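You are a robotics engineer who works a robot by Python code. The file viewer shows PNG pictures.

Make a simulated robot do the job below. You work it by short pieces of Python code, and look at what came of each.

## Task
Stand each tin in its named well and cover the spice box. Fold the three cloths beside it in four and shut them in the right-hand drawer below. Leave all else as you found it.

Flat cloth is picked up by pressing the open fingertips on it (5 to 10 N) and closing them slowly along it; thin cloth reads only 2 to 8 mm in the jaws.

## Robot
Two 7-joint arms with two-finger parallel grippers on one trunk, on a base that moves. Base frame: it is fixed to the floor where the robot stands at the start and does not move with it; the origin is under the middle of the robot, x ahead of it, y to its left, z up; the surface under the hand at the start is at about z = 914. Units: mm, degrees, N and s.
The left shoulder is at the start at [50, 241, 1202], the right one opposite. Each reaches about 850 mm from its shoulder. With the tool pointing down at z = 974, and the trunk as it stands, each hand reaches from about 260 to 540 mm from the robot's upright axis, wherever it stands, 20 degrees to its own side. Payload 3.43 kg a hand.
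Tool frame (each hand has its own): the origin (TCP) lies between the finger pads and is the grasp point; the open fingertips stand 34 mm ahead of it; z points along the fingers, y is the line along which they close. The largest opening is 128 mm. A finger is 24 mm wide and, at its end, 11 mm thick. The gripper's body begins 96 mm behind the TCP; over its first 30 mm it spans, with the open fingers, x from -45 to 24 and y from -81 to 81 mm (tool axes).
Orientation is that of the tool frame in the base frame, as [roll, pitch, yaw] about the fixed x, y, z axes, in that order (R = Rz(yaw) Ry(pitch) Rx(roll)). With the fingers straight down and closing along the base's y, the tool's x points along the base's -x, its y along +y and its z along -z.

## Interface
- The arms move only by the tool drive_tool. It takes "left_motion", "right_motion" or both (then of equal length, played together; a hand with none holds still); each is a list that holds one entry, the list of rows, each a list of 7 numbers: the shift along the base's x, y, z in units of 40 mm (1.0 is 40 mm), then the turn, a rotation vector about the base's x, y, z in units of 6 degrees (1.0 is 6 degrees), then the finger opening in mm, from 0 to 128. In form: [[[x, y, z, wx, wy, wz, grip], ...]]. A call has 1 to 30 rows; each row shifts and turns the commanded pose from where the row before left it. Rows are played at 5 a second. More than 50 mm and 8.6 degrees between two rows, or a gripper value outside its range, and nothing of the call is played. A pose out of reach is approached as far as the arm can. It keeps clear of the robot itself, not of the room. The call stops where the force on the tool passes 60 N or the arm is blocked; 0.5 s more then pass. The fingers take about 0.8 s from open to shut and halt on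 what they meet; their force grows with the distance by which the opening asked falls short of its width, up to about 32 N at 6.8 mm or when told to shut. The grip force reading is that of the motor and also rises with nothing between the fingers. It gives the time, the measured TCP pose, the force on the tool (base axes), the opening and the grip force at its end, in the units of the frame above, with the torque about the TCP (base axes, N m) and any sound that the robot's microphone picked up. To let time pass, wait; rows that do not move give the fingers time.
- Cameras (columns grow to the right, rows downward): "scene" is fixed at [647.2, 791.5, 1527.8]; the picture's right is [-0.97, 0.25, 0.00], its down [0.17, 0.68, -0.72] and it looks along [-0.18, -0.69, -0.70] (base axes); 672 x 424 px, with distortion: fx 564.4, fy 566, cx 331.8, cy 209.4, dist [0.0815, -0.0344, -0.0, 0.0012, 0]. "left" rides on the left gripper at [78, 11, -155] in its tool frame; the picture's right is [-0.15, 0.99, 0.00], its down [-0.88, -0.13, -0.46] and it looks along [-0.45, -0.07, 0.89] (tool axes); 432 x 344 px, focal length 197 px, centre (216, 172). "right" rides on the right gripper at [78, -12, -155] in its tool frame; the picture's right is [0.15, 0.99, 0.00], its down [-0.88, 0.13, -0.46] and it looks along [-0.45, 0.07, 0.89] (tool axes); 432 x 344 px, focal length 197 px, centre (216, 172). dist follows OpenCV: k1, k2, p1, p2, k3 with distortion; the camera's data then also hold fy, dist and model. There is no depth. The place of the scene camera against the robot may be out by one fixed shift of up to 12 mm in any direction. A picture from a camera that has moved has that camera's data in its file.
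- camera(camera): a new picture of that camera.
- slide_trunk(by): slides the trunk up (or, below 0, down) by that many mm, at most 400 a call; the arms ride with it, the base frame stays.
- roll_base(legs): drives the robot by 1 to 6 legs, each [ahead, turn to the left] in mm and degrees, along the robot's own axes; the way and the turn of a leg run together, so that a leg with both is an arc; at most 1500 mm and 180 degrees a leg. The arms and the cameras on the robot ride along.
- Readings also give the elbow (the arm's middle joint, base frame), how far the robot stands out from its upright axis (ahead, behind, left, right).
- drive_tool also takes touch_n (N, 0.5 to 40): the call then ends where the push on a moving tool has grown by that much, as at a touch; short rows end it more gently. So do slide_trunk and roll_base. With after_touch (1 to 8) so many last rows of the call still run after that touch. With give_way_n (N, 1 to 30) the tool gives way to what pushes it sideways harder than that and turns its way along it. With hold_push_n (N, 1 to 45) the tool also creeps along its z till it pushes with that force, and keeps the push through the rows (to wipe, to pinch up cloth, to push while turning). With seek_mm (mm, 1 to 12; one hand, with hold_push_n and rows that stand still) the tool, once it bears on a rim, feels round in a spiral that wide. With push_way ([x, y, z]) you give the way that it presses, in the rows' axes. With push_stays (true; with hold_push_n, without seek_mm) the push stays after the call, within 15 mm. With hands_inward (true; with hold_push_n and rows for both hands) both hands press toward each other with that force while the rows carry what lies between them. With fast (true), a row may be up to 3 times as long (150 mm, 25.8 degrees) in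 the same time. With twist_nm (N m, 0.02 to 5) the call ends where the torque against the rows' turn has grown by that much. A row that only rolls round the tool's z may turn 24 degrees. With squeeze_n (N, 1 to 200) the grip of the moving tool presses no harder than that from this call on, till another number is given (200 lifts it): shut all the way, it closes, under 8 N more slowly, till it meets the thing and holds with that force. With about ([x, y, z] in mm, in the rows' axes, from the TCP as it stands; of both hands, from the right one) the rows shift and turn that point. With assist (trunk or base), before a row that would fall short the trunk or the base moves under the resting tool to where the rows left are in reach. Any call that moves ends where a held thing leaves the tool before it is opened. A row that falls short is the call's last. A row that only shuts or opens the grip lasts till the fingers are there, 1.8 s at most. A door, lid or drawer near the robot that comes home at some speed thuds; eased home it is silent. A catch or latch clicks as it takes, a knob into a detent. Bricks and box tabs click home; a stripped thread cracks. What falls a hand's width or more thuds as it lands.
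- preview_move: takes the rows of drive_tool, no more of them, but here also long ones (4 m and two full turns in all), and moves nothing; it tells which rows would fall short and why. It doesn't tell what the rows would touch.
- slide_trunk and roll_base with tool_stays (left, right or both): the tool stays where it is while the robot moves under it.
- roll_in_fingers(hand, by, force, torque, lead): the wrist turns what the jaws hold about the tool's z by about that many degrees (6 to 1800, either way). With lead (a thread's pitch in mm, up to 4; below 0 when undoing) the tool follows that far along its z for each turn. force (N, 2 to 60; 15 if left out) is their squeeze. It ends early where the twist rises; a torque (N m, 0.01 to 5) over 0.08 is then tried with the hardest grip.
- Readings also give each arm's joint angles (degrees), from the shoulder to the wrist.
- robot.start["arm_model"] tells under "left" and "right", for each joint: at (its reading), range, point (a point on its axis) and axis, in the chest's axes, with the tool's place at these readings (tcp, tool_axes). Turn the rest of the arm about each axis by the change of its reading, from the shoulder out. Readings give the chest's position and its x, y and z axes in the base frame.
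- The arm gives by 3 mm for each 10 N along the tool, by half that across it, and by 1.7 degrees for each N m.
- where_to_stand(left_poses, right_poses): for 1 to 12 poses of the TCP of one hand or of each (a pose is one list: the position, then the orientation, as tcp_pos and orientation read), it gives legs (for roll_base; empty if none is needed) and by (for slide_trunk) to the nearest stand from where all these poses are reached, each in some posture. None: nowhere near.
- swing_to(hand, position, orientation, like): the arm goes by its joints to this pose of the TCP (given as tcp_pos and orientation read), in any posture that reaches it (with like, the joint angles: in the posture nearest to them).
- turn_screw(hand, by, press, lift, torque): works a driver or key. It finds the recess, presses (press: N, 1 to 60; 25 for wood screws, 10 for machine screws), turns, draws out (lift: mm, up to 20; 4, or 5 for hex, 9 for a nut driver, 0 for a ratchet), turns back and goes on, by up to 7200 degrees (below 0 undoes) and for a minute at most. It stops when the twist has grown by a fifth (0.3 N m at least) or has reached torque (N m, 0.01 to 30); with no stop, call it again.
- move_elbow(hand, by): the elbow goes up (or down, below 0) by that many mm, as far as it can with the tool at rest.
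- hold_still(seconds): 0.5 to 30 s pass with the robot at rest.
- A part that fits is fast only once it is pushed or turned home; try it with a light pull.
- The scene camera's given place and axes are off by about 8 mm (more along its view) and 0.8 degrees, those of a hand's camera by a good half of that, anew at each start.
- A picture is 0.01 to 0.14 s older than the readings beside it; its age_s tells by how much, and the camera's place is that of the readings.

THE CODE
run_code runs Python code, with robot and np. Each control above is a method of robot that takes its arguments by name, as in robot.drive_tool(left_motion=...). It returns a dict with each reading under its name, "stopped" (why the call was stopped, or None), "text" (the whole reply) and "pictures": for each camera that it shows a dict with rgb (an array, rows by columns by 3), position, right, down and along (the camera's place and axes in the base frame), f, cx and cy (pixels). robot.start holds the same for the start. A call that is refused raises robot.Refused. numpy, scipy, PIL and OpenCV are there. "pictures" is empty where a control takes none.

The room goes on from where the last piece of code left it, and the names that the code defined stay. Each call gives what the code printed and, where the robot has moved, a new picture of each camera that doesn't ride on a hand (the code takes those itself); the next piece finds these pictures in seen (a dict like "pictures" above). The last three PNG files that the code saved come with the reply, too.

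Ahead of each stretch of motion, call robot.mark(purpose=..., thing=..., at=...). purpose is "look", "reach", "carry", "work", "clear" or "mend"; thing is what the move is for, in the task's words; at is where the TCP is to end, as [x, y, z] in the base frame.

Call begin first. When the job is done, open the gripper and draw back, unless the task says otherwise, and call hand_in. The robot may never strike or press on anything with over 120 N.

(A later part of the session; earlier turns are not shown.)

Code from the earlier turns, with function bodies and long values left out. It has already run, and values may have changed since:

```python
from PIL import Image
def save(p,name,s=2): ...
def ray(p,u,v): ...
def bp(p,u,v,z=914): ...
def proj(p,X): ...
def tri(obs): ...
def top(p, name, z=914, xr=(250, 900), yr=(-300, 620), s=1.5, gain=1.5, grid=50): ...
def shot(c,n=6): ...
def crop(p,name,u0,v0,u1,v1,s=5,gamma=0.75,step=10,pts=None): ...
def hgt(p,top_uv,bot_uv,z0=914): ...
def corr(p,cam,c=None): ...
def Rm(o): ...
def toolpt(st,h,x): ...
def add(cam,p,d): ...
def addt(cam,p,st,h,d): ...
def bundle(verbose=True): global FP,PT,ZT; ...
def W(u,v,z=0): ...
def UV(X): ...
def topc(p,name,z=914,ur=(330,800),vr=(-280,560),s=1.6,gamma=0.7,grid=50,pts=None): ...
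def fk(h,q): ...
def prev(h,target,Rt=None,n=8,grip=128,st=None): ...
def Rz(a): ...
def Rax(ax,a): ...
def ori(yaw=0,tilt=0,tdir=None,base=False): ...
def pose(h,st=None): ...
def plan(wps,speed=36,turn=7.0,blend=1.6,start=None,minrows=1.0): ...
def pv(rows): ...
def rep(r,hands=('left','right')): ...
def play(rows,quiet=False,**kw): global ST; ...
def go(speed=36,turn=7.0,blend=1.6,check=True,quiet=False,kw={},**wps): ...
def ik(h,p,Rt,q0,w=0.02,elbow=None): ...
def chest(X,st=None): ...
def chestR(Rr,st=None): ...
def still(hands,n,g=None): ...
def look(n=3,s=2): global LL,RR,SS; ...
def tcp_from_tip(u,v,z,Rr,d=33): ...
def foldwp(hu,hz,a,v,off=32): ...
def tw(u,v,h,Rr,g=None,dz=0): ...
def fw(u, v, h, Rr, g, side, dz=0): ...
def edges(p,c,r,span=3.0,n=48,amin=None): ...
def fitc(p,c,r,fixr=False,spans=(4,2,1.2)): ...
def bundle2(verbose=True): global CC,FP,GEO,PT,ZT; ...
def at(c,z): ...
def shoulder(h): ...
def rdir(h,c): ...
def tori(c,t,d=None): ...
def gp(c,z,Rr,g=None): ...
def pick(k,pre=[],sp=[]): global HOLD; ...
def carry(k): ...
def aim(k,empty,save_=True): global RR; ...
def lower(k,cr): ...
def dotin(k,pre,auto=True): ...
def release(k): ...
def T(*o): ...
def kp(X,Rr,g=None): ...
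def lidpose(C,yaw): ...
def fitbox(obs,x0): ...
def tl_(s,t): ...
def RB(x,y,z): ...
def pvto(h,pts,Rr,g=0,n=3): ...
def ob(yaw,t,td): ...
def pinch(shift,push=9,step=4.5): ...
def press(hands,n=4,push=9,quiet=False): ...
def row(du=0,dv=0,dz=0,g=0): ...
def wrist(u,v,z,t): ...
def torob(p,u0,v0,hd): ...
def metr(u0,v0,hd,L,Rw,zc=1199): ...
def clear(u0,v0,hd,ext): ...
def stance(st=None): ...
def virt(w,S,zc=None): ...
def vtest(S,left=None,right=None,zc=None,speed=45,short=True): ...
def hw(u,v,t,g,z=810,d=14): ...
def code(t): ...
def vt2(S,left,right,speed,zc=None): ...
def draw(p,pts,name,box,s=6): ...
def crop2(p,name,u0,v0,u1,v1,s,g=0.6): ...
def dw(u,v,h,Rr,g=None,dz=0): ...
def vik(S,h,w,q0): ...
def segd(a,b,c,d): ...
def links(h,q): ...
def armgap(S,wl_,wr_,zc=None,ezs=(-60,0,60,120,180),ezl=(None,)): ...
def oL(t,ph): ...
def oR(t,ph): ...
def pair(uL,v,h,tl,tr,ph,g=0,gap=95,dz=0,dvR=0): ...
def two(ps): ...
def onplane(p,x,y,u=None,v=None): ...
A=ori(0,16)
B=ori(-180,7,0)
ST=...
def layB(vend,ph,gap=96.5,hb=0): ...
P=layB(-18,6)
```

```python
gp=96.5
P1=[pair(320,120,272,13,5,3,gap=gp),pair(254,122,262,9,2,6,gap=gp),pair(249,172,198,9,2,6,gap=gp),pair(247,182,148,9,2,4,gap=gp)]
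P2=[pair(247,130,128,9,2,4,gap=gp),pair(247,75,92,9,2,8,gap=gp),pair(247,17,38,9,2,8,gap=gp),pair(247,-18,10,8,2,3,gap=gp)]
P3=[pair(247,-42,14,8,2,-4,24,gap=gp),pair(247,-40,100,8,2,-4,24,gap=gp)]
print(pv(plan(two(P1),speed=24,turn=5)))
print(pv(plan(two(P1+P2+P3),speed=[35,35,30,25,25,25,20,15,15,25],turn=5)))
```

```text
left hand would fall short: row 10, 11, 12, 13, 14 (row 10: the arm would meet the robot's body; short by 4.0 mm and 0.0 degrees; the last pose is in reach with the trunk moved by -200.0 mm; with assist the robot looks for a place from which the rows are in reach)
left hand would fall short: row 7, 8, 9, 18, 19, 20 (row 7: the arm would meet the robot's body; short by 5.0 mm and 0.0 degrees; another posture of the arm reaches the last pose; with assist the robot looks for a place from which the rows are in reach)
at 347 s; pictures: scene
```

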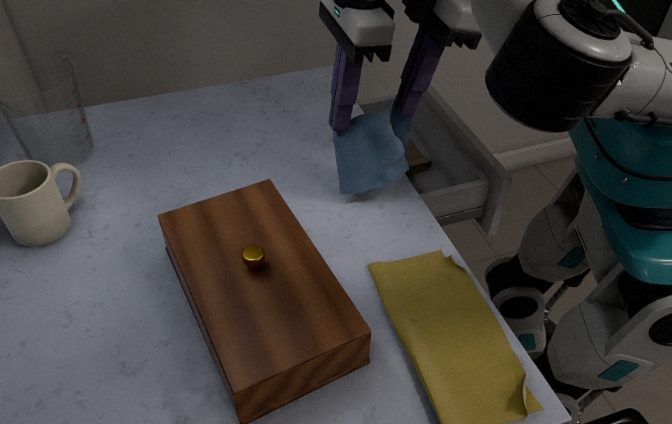

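```python
P1=[pair(320,120,272,13,5,3,gap=gp),pair(256,125,262,9,2,6,gap=gp),pair(250,168,198,9,2,6,gap=gp),pair(249,175,148,9,2,4,gap=gp)]
for S in [(-32,233,-24),(-32,233,-27),(-40,237,-27),(-40,237,-30)]:
  for ph in (3,10):
    P2=[pair(248,128,128,9,2,4,gap=gp),pair(247,75,92,9,2,8,gap=gp),pair(247,17,38,9,2,10,gap=gp),pair(247,-18,10,8,2,ph,gap=gp)]
    P3=[pair(247,-42,14,8,2,ph-5,24,gap=gp),pair(247,-40,100,8,2,0,24,gap=gp)]
    d=two(P1+P2+P3); print(S,ph,vt2(S,d['left'],d['right'],[35,35,25,20,25,25,20,15,15,25]))
for S in [(-32,233,8),(-32,233,12),(-40,237,12),(-40,237,16)]:
    print(S,'clr %.0f'%clear(*S,229),vt2(S,[tw(410,398,135,A,30),tw(410,398,5,A,30)],[tw(505,398,135,B,30),tw(505,398,5,B,30)],[20,12]))
```

```text
(-32, 233, -24) 3 ok/26
(-32, 233, -24) 10 left  20, 21 (row 20:  the robot's body; short by 7.0  /26
(-32, 233, -27) 3 ok/26
(-32, 233, -27) 10 ok/26
(-40, 237, -27) 3 ok/26
(-40, 237, -27) 10 ok/26
(-40, 237, -30) 3 ok/26
(-40, 237, -30) 10 ok/26
(-32, 233, 8) clr 47 ok/15
(-32, 233, 12) clr 41 ok/15
(-40, 237, 12) clr 49 ok/15
(-40, 237, 16) clr 46 ok/16
at 347 s; pictures: scene
```

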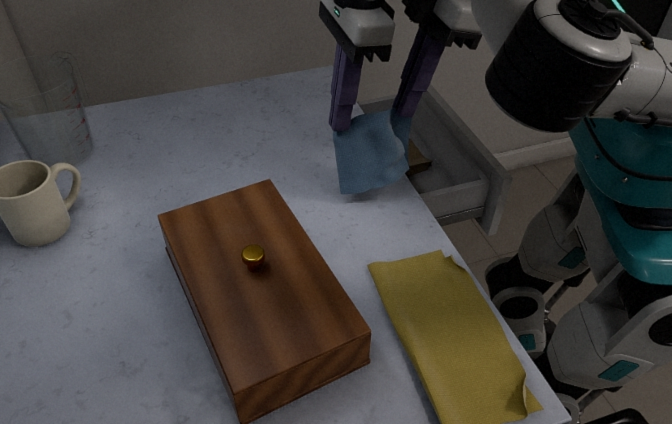

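```python
robot.mark(purpose='carry',thing='blue cloth',at=[float(x) for x in pair(247,-18,10,8,2,10)[0][0]])
ST=robot.roll_base(legs=[[-25,-6.5]]); rep(ST); print(stance())
P1=[pair(305,105,270,13,5,3,gap=gp),pair(256,130,260,9,2,6,gap=gp),pair(250,168,198,9,2,6,gap=gp),pair(249,175,148,9,2,4,gap=gp)]
r=go(**two(P1),speed=22,turn=5)
look(3)
crop2(SS,'a.png',360,90,540,290,5,0.7); crop2(LL,'b.png',130,70,300,200,7,0.6)
```

```text
t=348.5 stopped: None base [-52.3, 230.9, -22.0] chest z 1197.5
  left uvz [ 353.2   88.4 1081.5] ori [179.8, 15.9, 178.5] F [3.3, 0.2, -2.3] w 3.8 gf 8.6 q [106, 19, -85, 109, 92, -100, 110]
  right uvz [ 453.9   75.6 1080.3] ori [-179.7, -7.0, -1.4] F [0.6, 1.2, -0.3] w 1.2 gf 32.0 q [111, -5, -100, 62, -71, 85, 45]
  >> ['stops so far: 1']
(-31.853891740141762, 234.59631195099237, -27.03)
t=351.8 stopped: None base [-52.4, 230.9, -22.0] chest z 1198.5
  left uvz [243.9 173.2 957.5] ori [175.8, 8.9, -175.8] F [2.2, 0.7, -0.8] w 3.8 gf 8.3 q [98, 18, -98, 132, 89, -90, 140]
  right uvz [344.3 172.9 956.7] ori [-176.1, -2.0, 4.8] F [0.3, 0.4, 0.6] w 1.2 gf 32.1 q [104, -6, -104, 89, -76, 71, 64]
  >> ["left joints allow a turn about the tool's z of: [150.0, -30.0]", "right joints allow a turn about the tool's z of: [110.0, -230.0]", 'stops so far: 1']
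at 352 s; pictures: scene, hands.png, a.png, b.png
```

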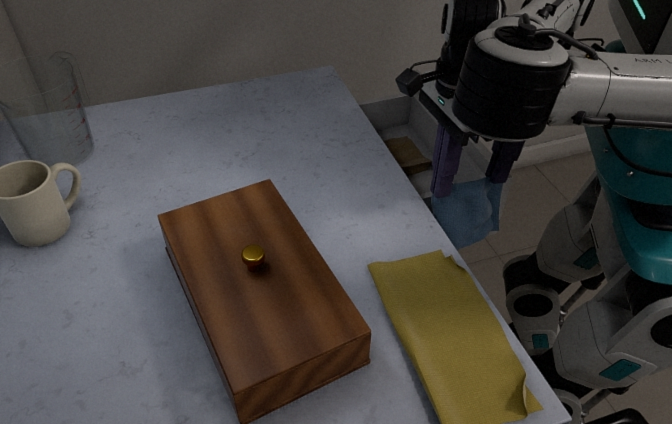

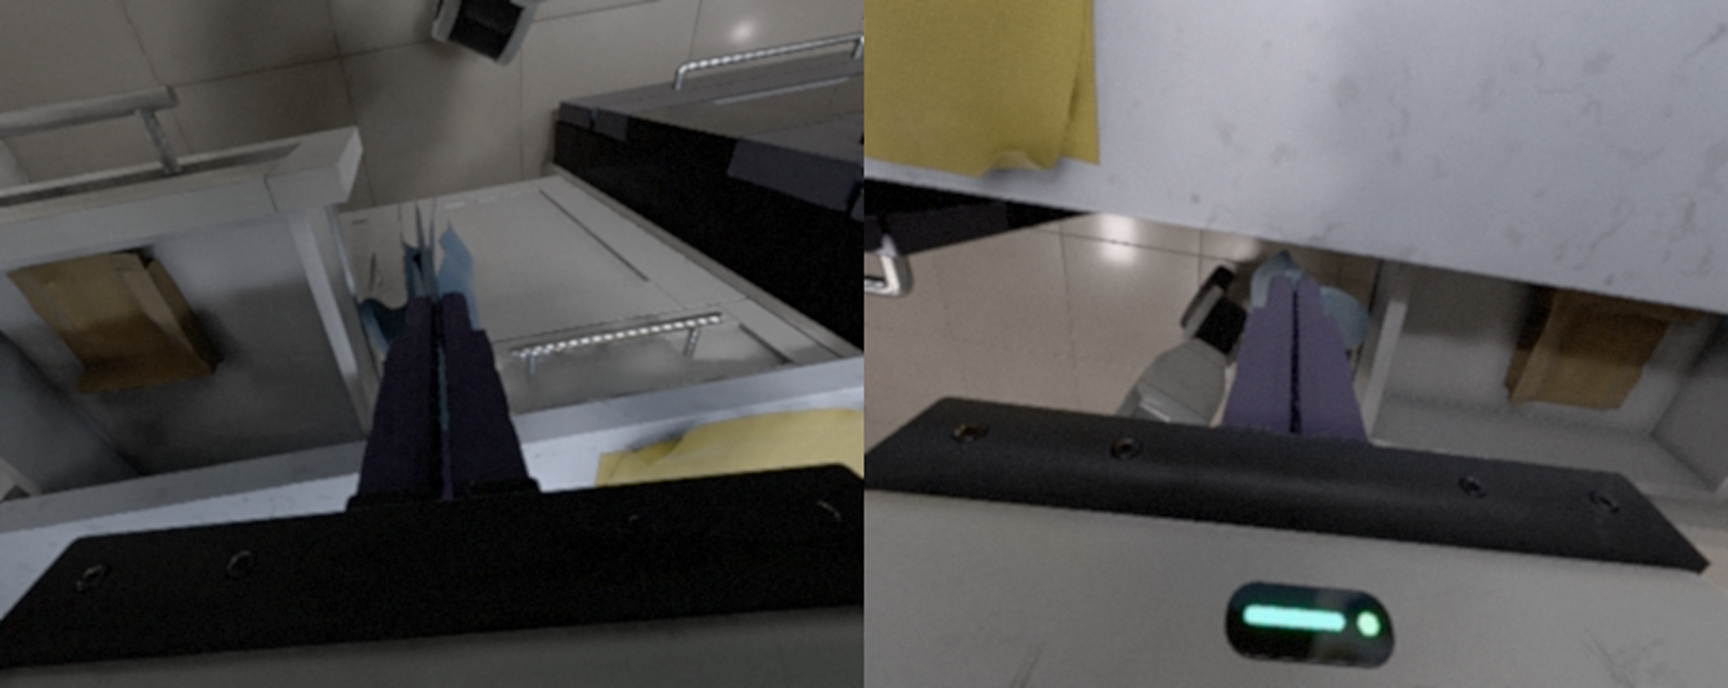

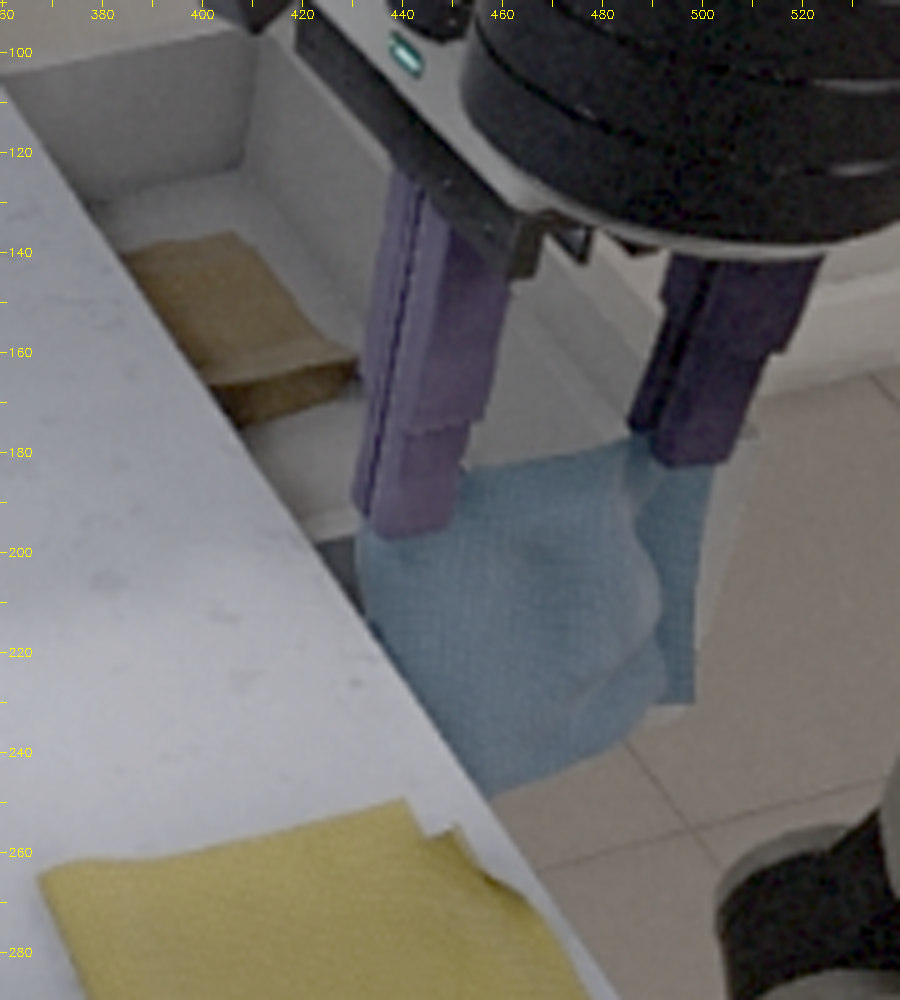

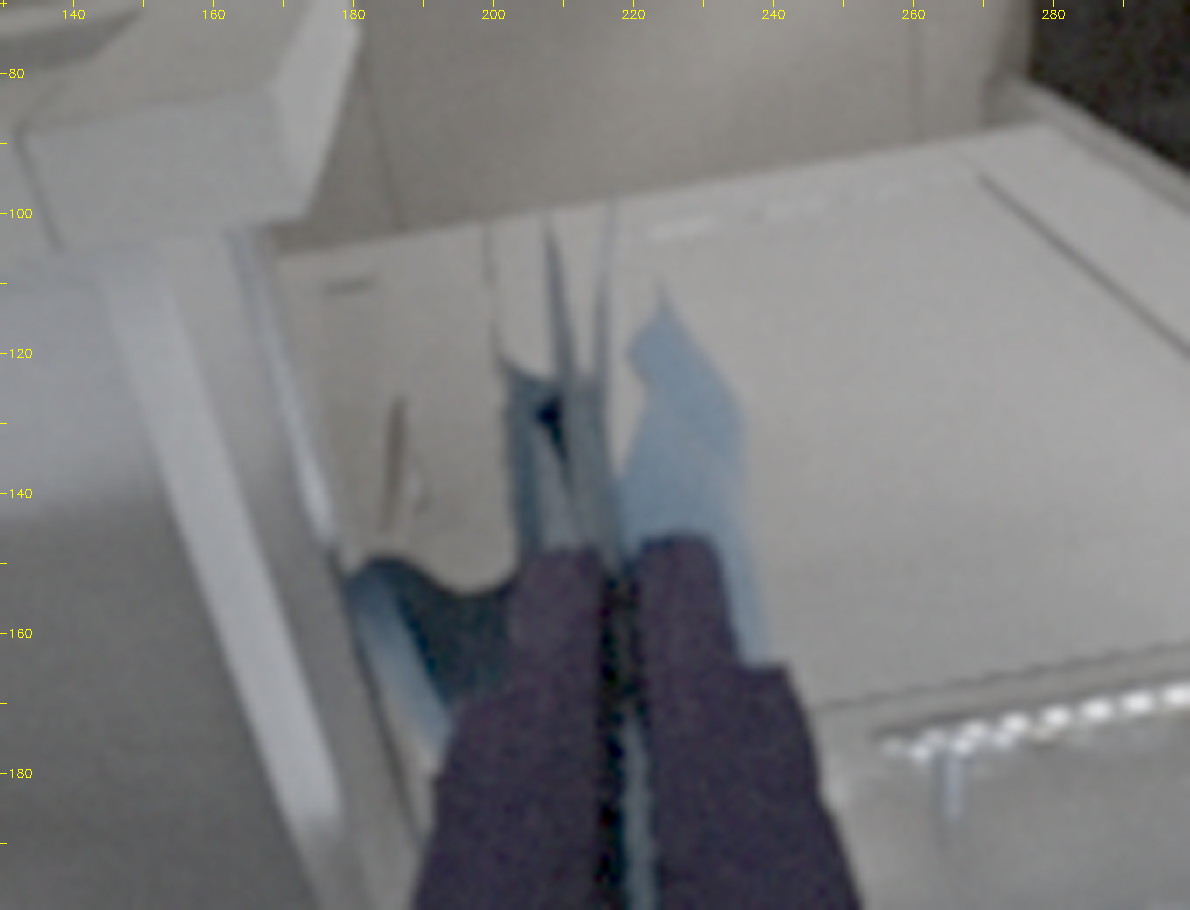

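```python
P2=[pair(249,163,143,9,2,4,gap=gp),pair(231,143,138,8,2,4,gap=gp),pair(229,122,132,8,2,4,gap=gp)]
r=go(**two(P2),speed=9,turn=5,blend=1.0)
look(3)
crop2(LL,'a.png',130,70,300,200,7,0.6); crop2(RR,'b.png',160,100,280,210,7,0.6)
```

```text
t=354.2 stopped: None base [-52.4, 230.9, -22.0] chest z 1197.5
  left uvz [224.  119.4 941.3] ori [176.4, 8.2, -175.2] F [2.8, 3.1, 2.0] w 3.8 gf 8.4 q [96, 8, -99, 122, 88, -88, 141]
  right uvz [324.7 119.4 940.7] ori [-176.0, -1.7, 5.2] F [-0.1, 1.5, 1.9] w 1.2 gf 31.6 q [103, 4, -107, 98, -78, 68, 63]
  >> ["left joints allow a turn about the tool's z of: [140.0, -30.0]", "right joints allow a turn about the tool's z of: [130.0, -230.0]", 'stops so far: 1']
at 355 s; pictures: scene, hands.png, a.png, b.png
```

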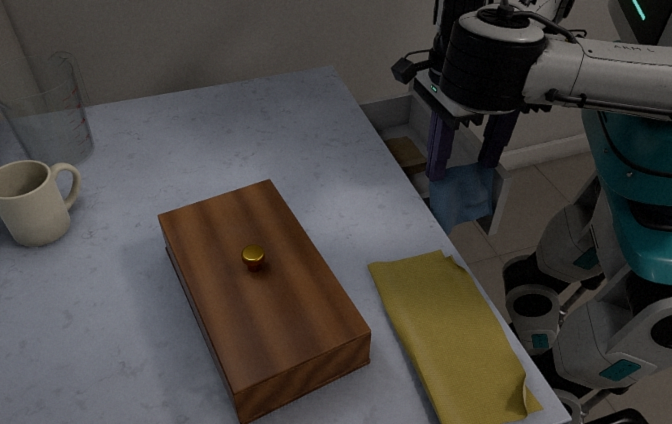

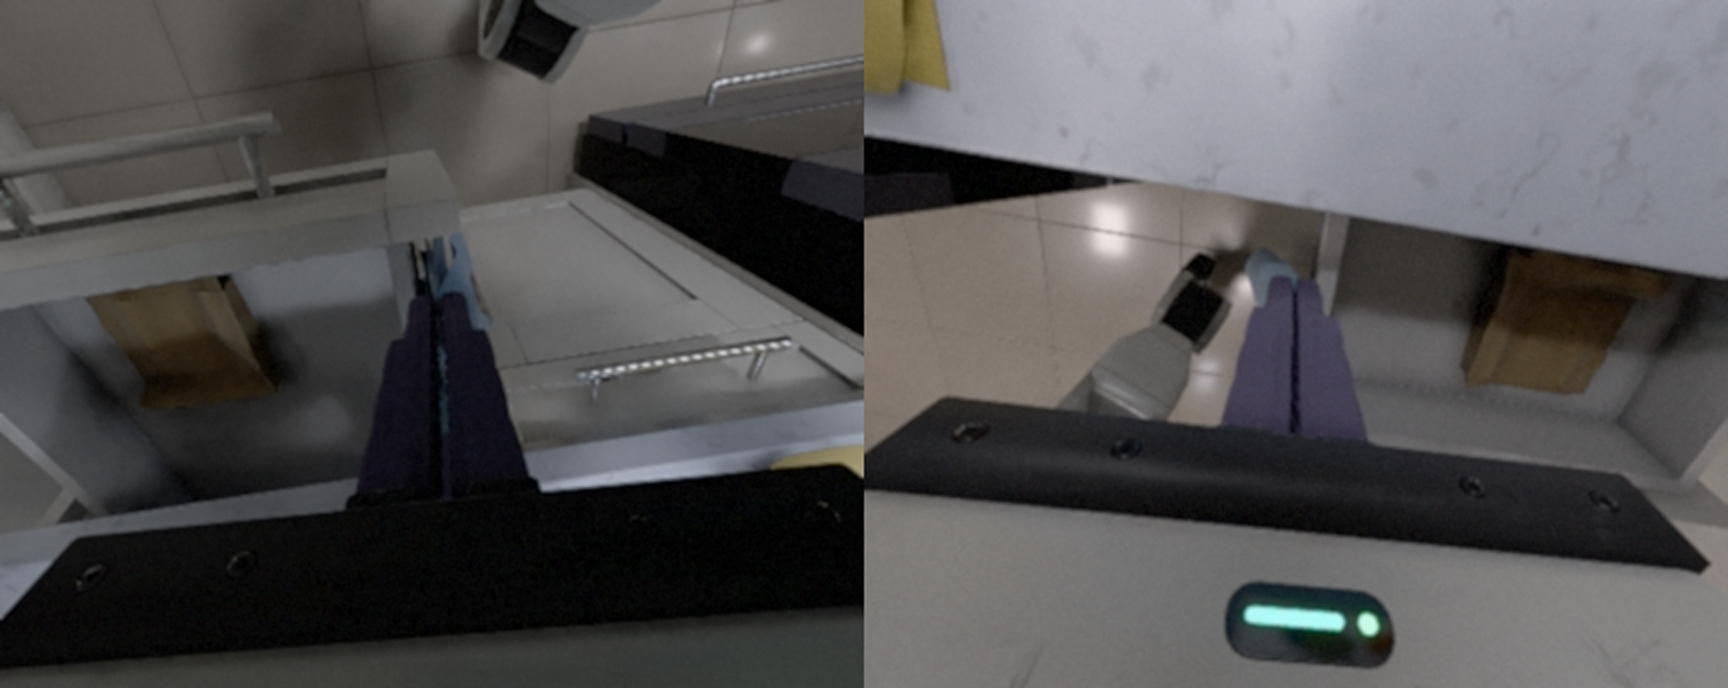

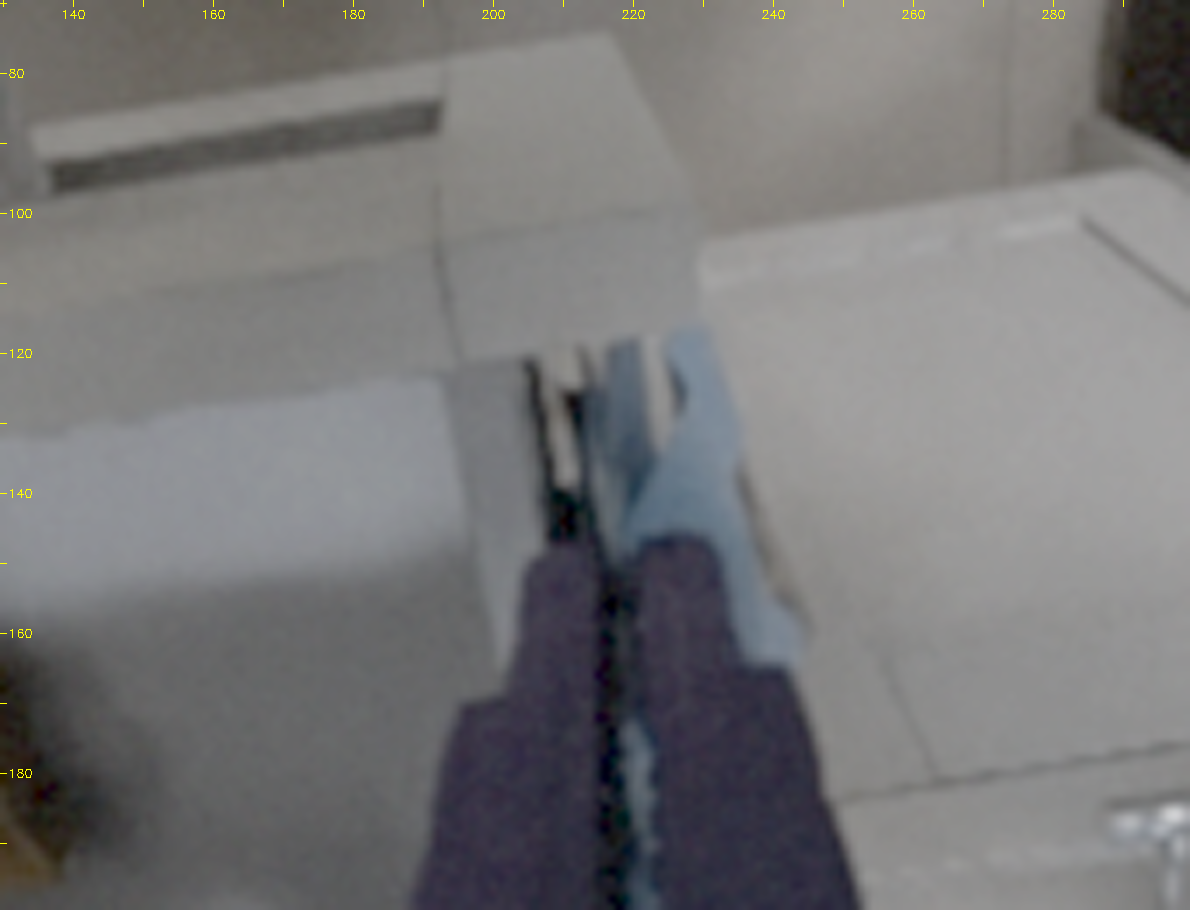

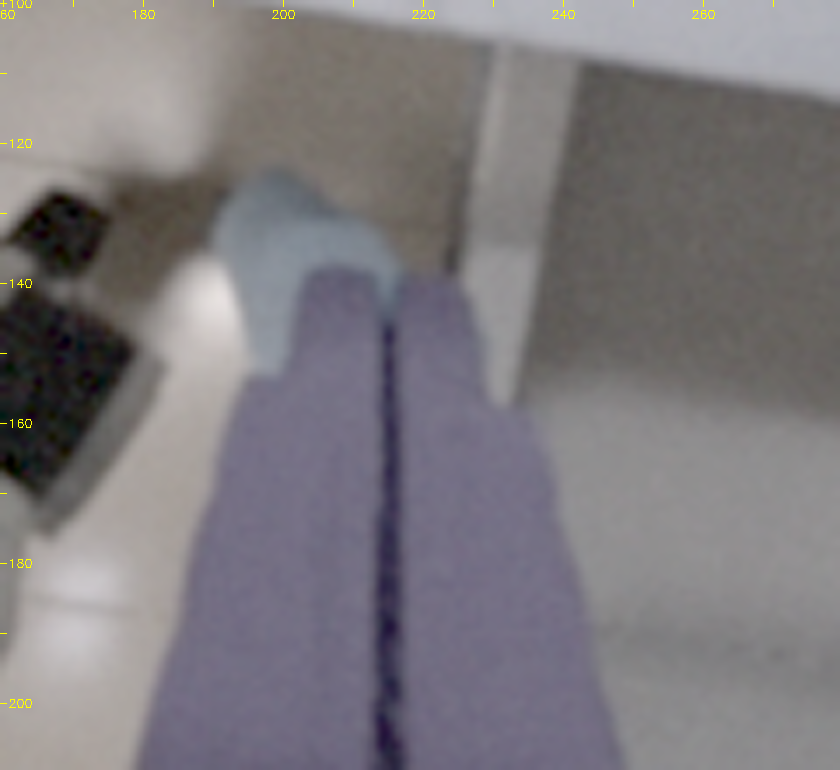

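```python
P2=[pair(234,88,110,8,2,6,gap=gp),pair(245,45,72,9,2,9,gap=gp)]
r=go(**two(P2),speed=11,turn=5,blend=1.0)
look(3)
crop2(LL,'a.png',170,90,340,230,7,0.6); crop2(RR,'b.png',110,100,250,210,7,0.6); crop2(SS,'c.png',370,110,520,250,6,0.7)
```

```text
t=357.3 stopped: None base [-52.4, 230.9, -22.0] chest z 1197.6
  left uvz [240.   39.8 881.2] ori [170.6, 8.8, -176.5] F [1.5, 3.0, 0.3] w 3.8 gf 8.3 q [89, -6, -105, 95, 87, -88, 128]
  right uvz [339.8  39.4 880.3] ori [-170.9, -2.3, 4.4] F [-0.7, 1.5, 1.0] w 1.2 gf 32.2 q [96, 16, -112, 96, -82, 60, 50]
  >> ["left joints allow a turn about the tool's z of: [140.0, -40.0]", "right joints allow a turn about the tool's z of: [140.0, -220.0]", 'stops so far: 1']
at 358 s; pictures: scene, a.png, b.png, c.png
```

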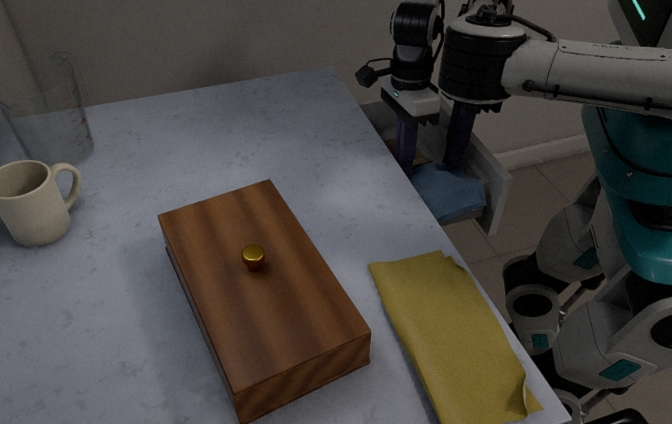

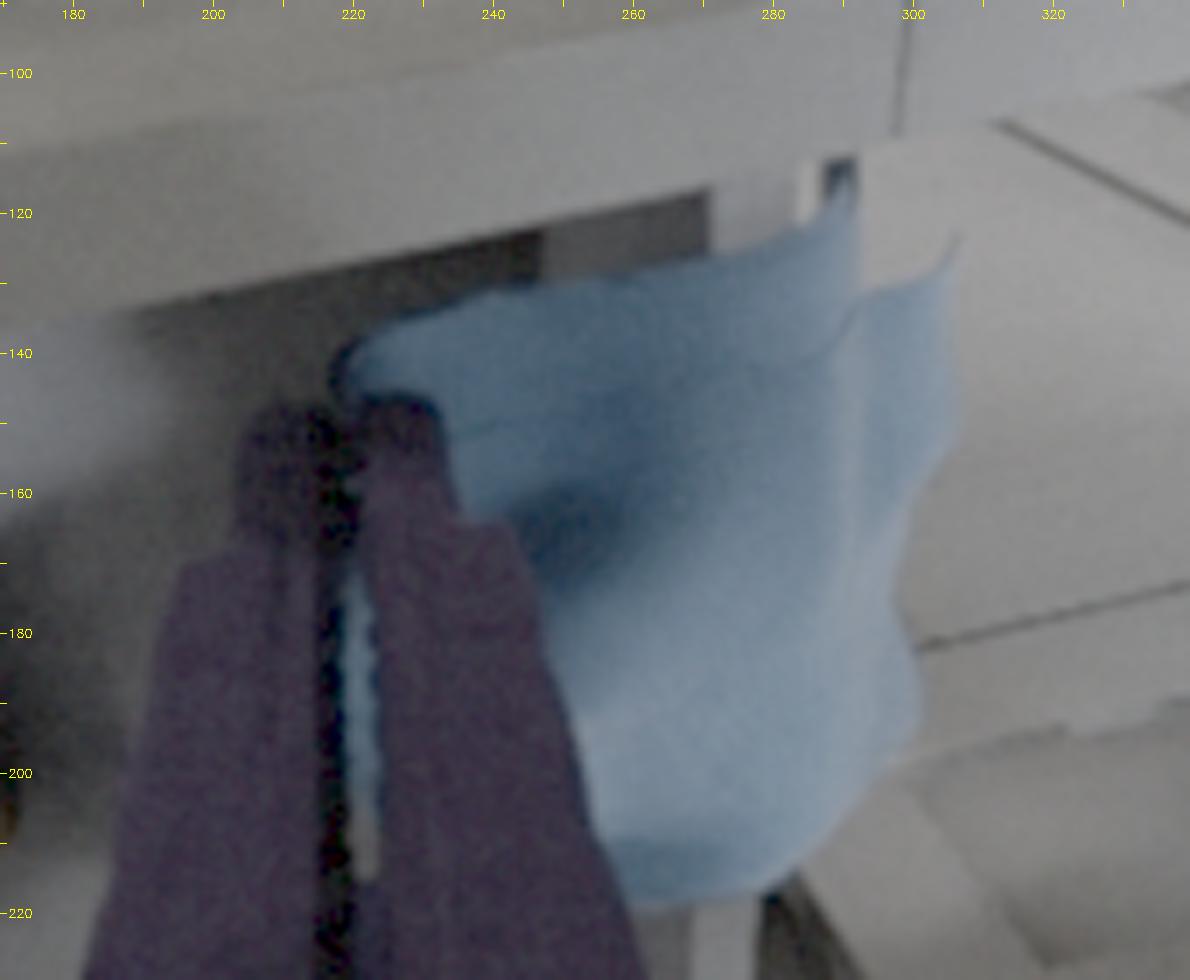

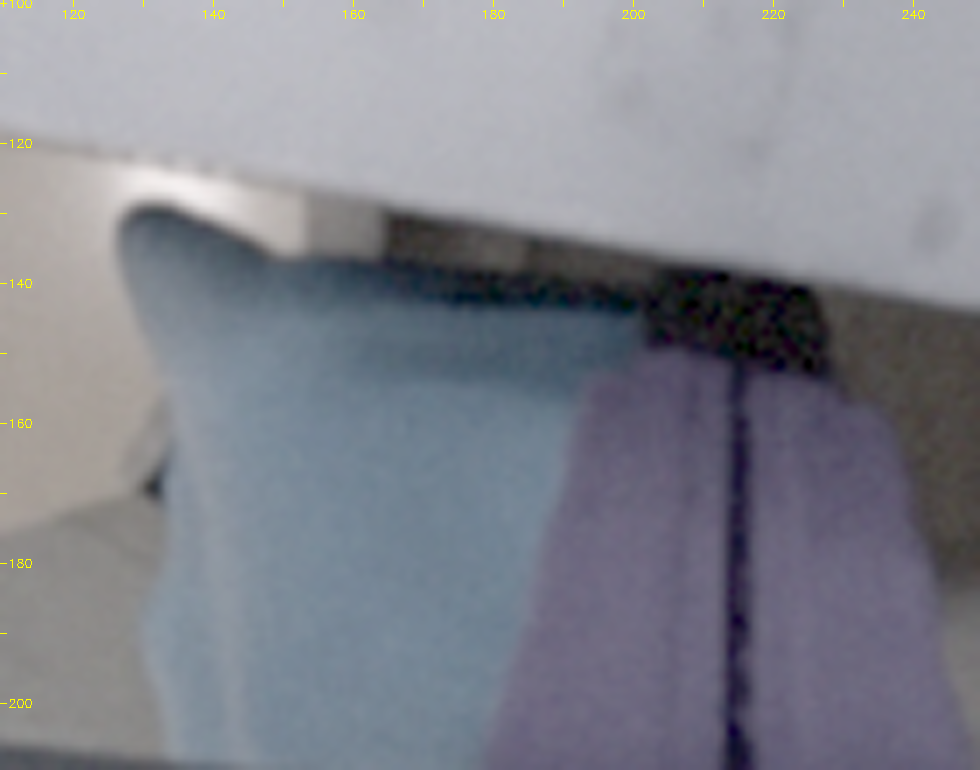

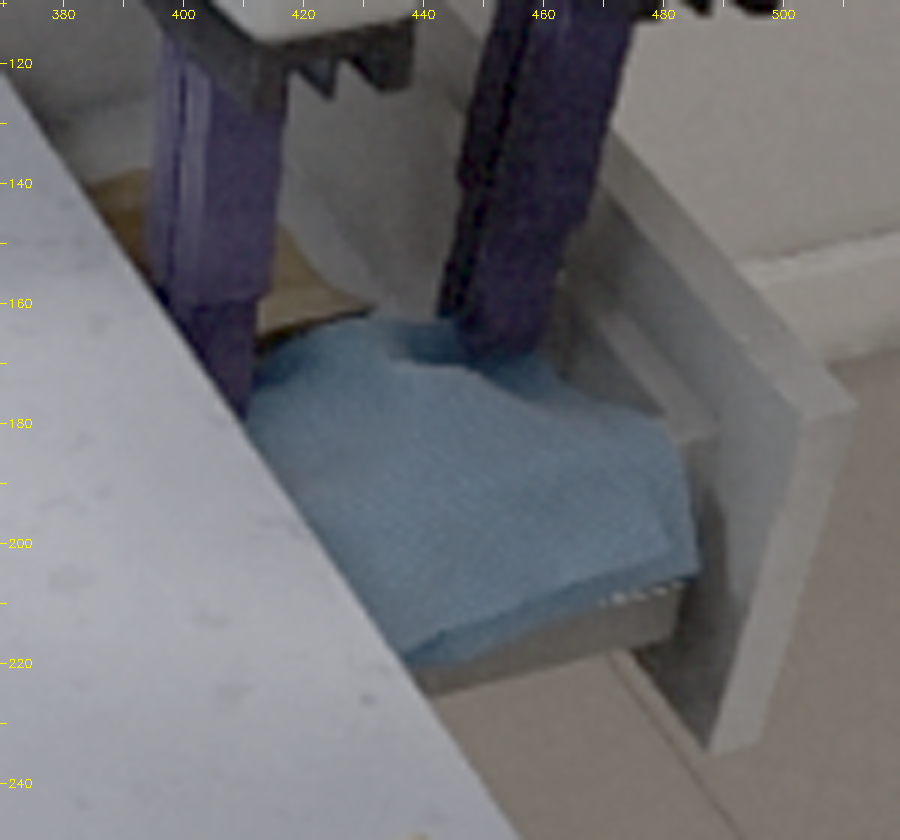

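```python
P2=[pair(250,12,42,9,4,10,gap=gp),pair(250,-22,16,9,4,10,gap=gp)]
r=go(**two(P2),speed=9,turn=4,blend=1.0)
look(3)
crop2(LL,'a.png',170,120,380,260,6,0.55); crop2(RR,'b.png',80,130,250,220,7,0.55); crop2(SS,'c.png',370,110,520,250,6,0.6)
```

```text
t=360.8 stopped: None base [-52.4, 230.9, -22.0] chest z 1197.0
  left uvz [244.4 -27.7 824.8] ori [170.0, 8.9, -176.6] F [2.5, 2.5, 1.5] w 3.8 gf 8.5 q [74, -16, -101, 71, 74, -92, 116]
  right uvz [344.2 -27.3 825. ] ori [-170.0, -3.6, 4.3] F [0.6, 2.0, 2.0] w 1.2 gf 32.2 q [90, 23, -115, 91, -85, 55, 39]
  >> ["left joints allow a turn about the tool's z of: [130.0, -60.0]", "right joints allow a turn about the tool's z of: [150.0, -210.0]", 'stops so far: 1']
at 361 s; pictures: scene, a.png, b.png, c.png
```

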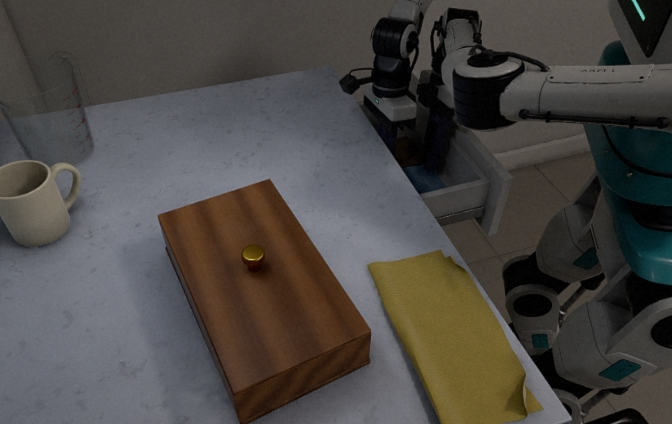

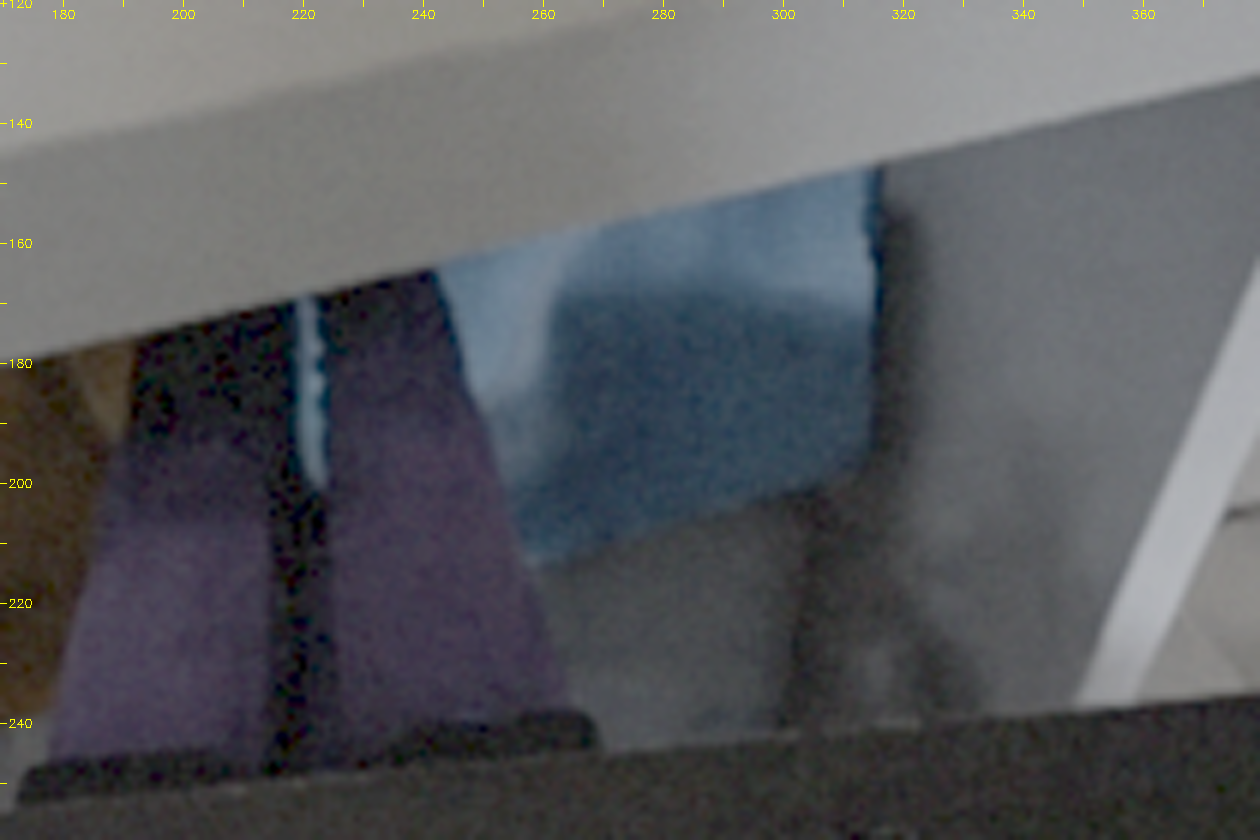

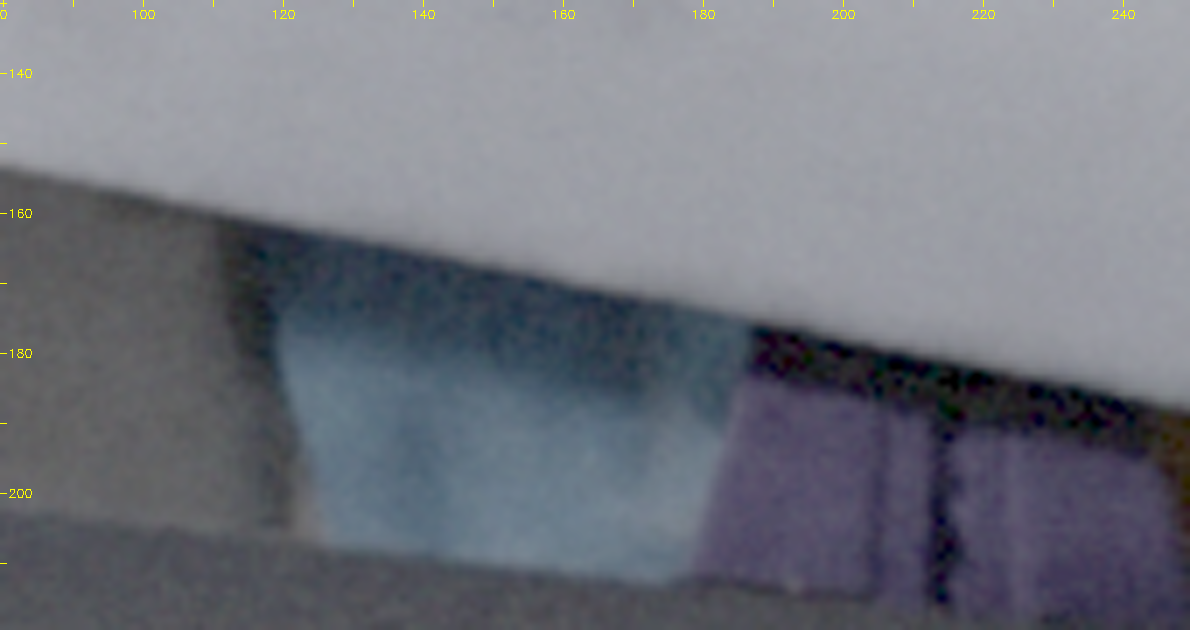

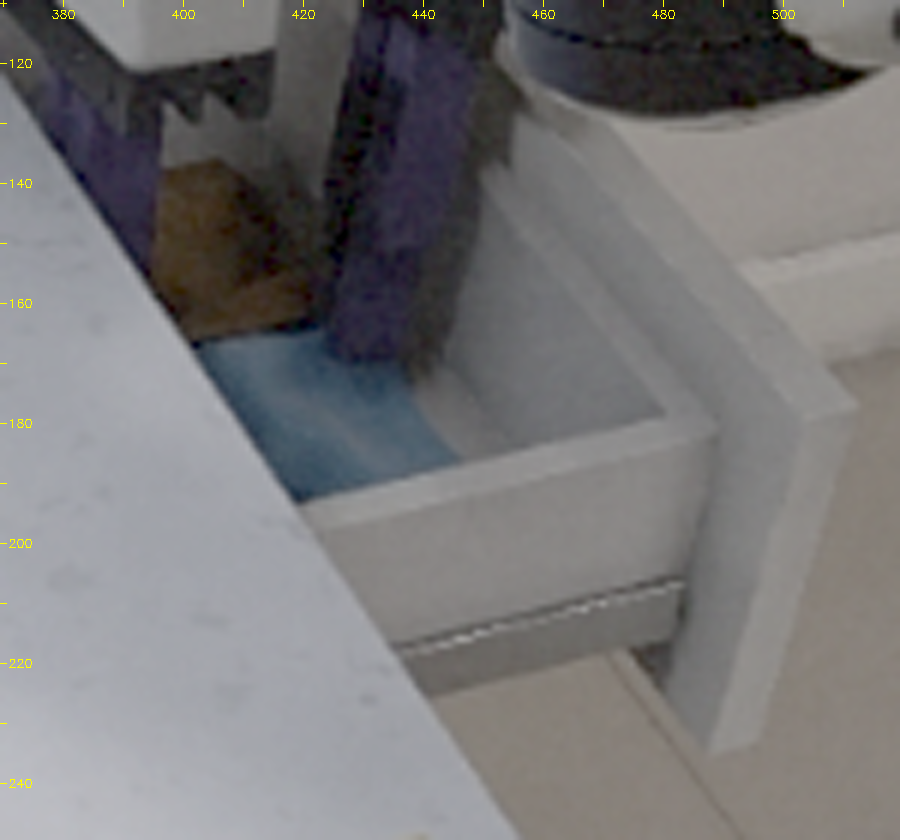

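```python
robot.mark(purpose='clear',thing='blue cloth',at=[float(x) for x in pair(320,20,195,8,2,0)[0][0]])
r=play({'left':[row(0,2,0,13)],'right':[row(0,2,0,13)]},quiet=True)
up=[pair(250,-18,23,9,4,9,22,gap=gp),pair(250,-38,26,9,4,4,22,gap=gp),pair(250,-34,90,9,3,0,26,gap=gp),pair(258,-15,165,8,2,0,30,gap=gp),pair(320,20,195,8,2,0,30,gap=gp)]
r=go(**two(up),speed=[6,10,26,30,30],turn=6,blend=1.2)
look(4)
a=topc(LL,None,z=782,ur=(200,400),vr=(-210,115),s=4,gamma=0.5,grid=50)
Image.fromarray(a).save('top.png'); crop2(SS,'c.png',360,90,520,250,6,0.6)
```

```text
t=364.7 stopped: None base [-52.5, 230.9, -22.0] chest z 1195.5
  left uvz [ 315.2   20.3 1004.5] ori [179.8, 8.1, -175.2] F [2.7, 1.9, 1.6] w 30.8 gf 0.0 q [93, 6, -85, 96, 86, -98, 116]
  right uvz [ 415.5   20.1 1003.8] ori [-179.8, -2.3, 4.9] F [1.2, 0.5, 0.8] w 30.2 gf 0.0 q [107, 6, -106, 75, -71, 79, 39]
  >> ["left joints allow a turn about the tool's z of: [140.0, -60.0]", "right joints allow a turn about the tool's z of: [140.0, -210.0]", 'stops so far: 1']
at 365 s; pictures: scene, hands.png, top.png, c.png
```

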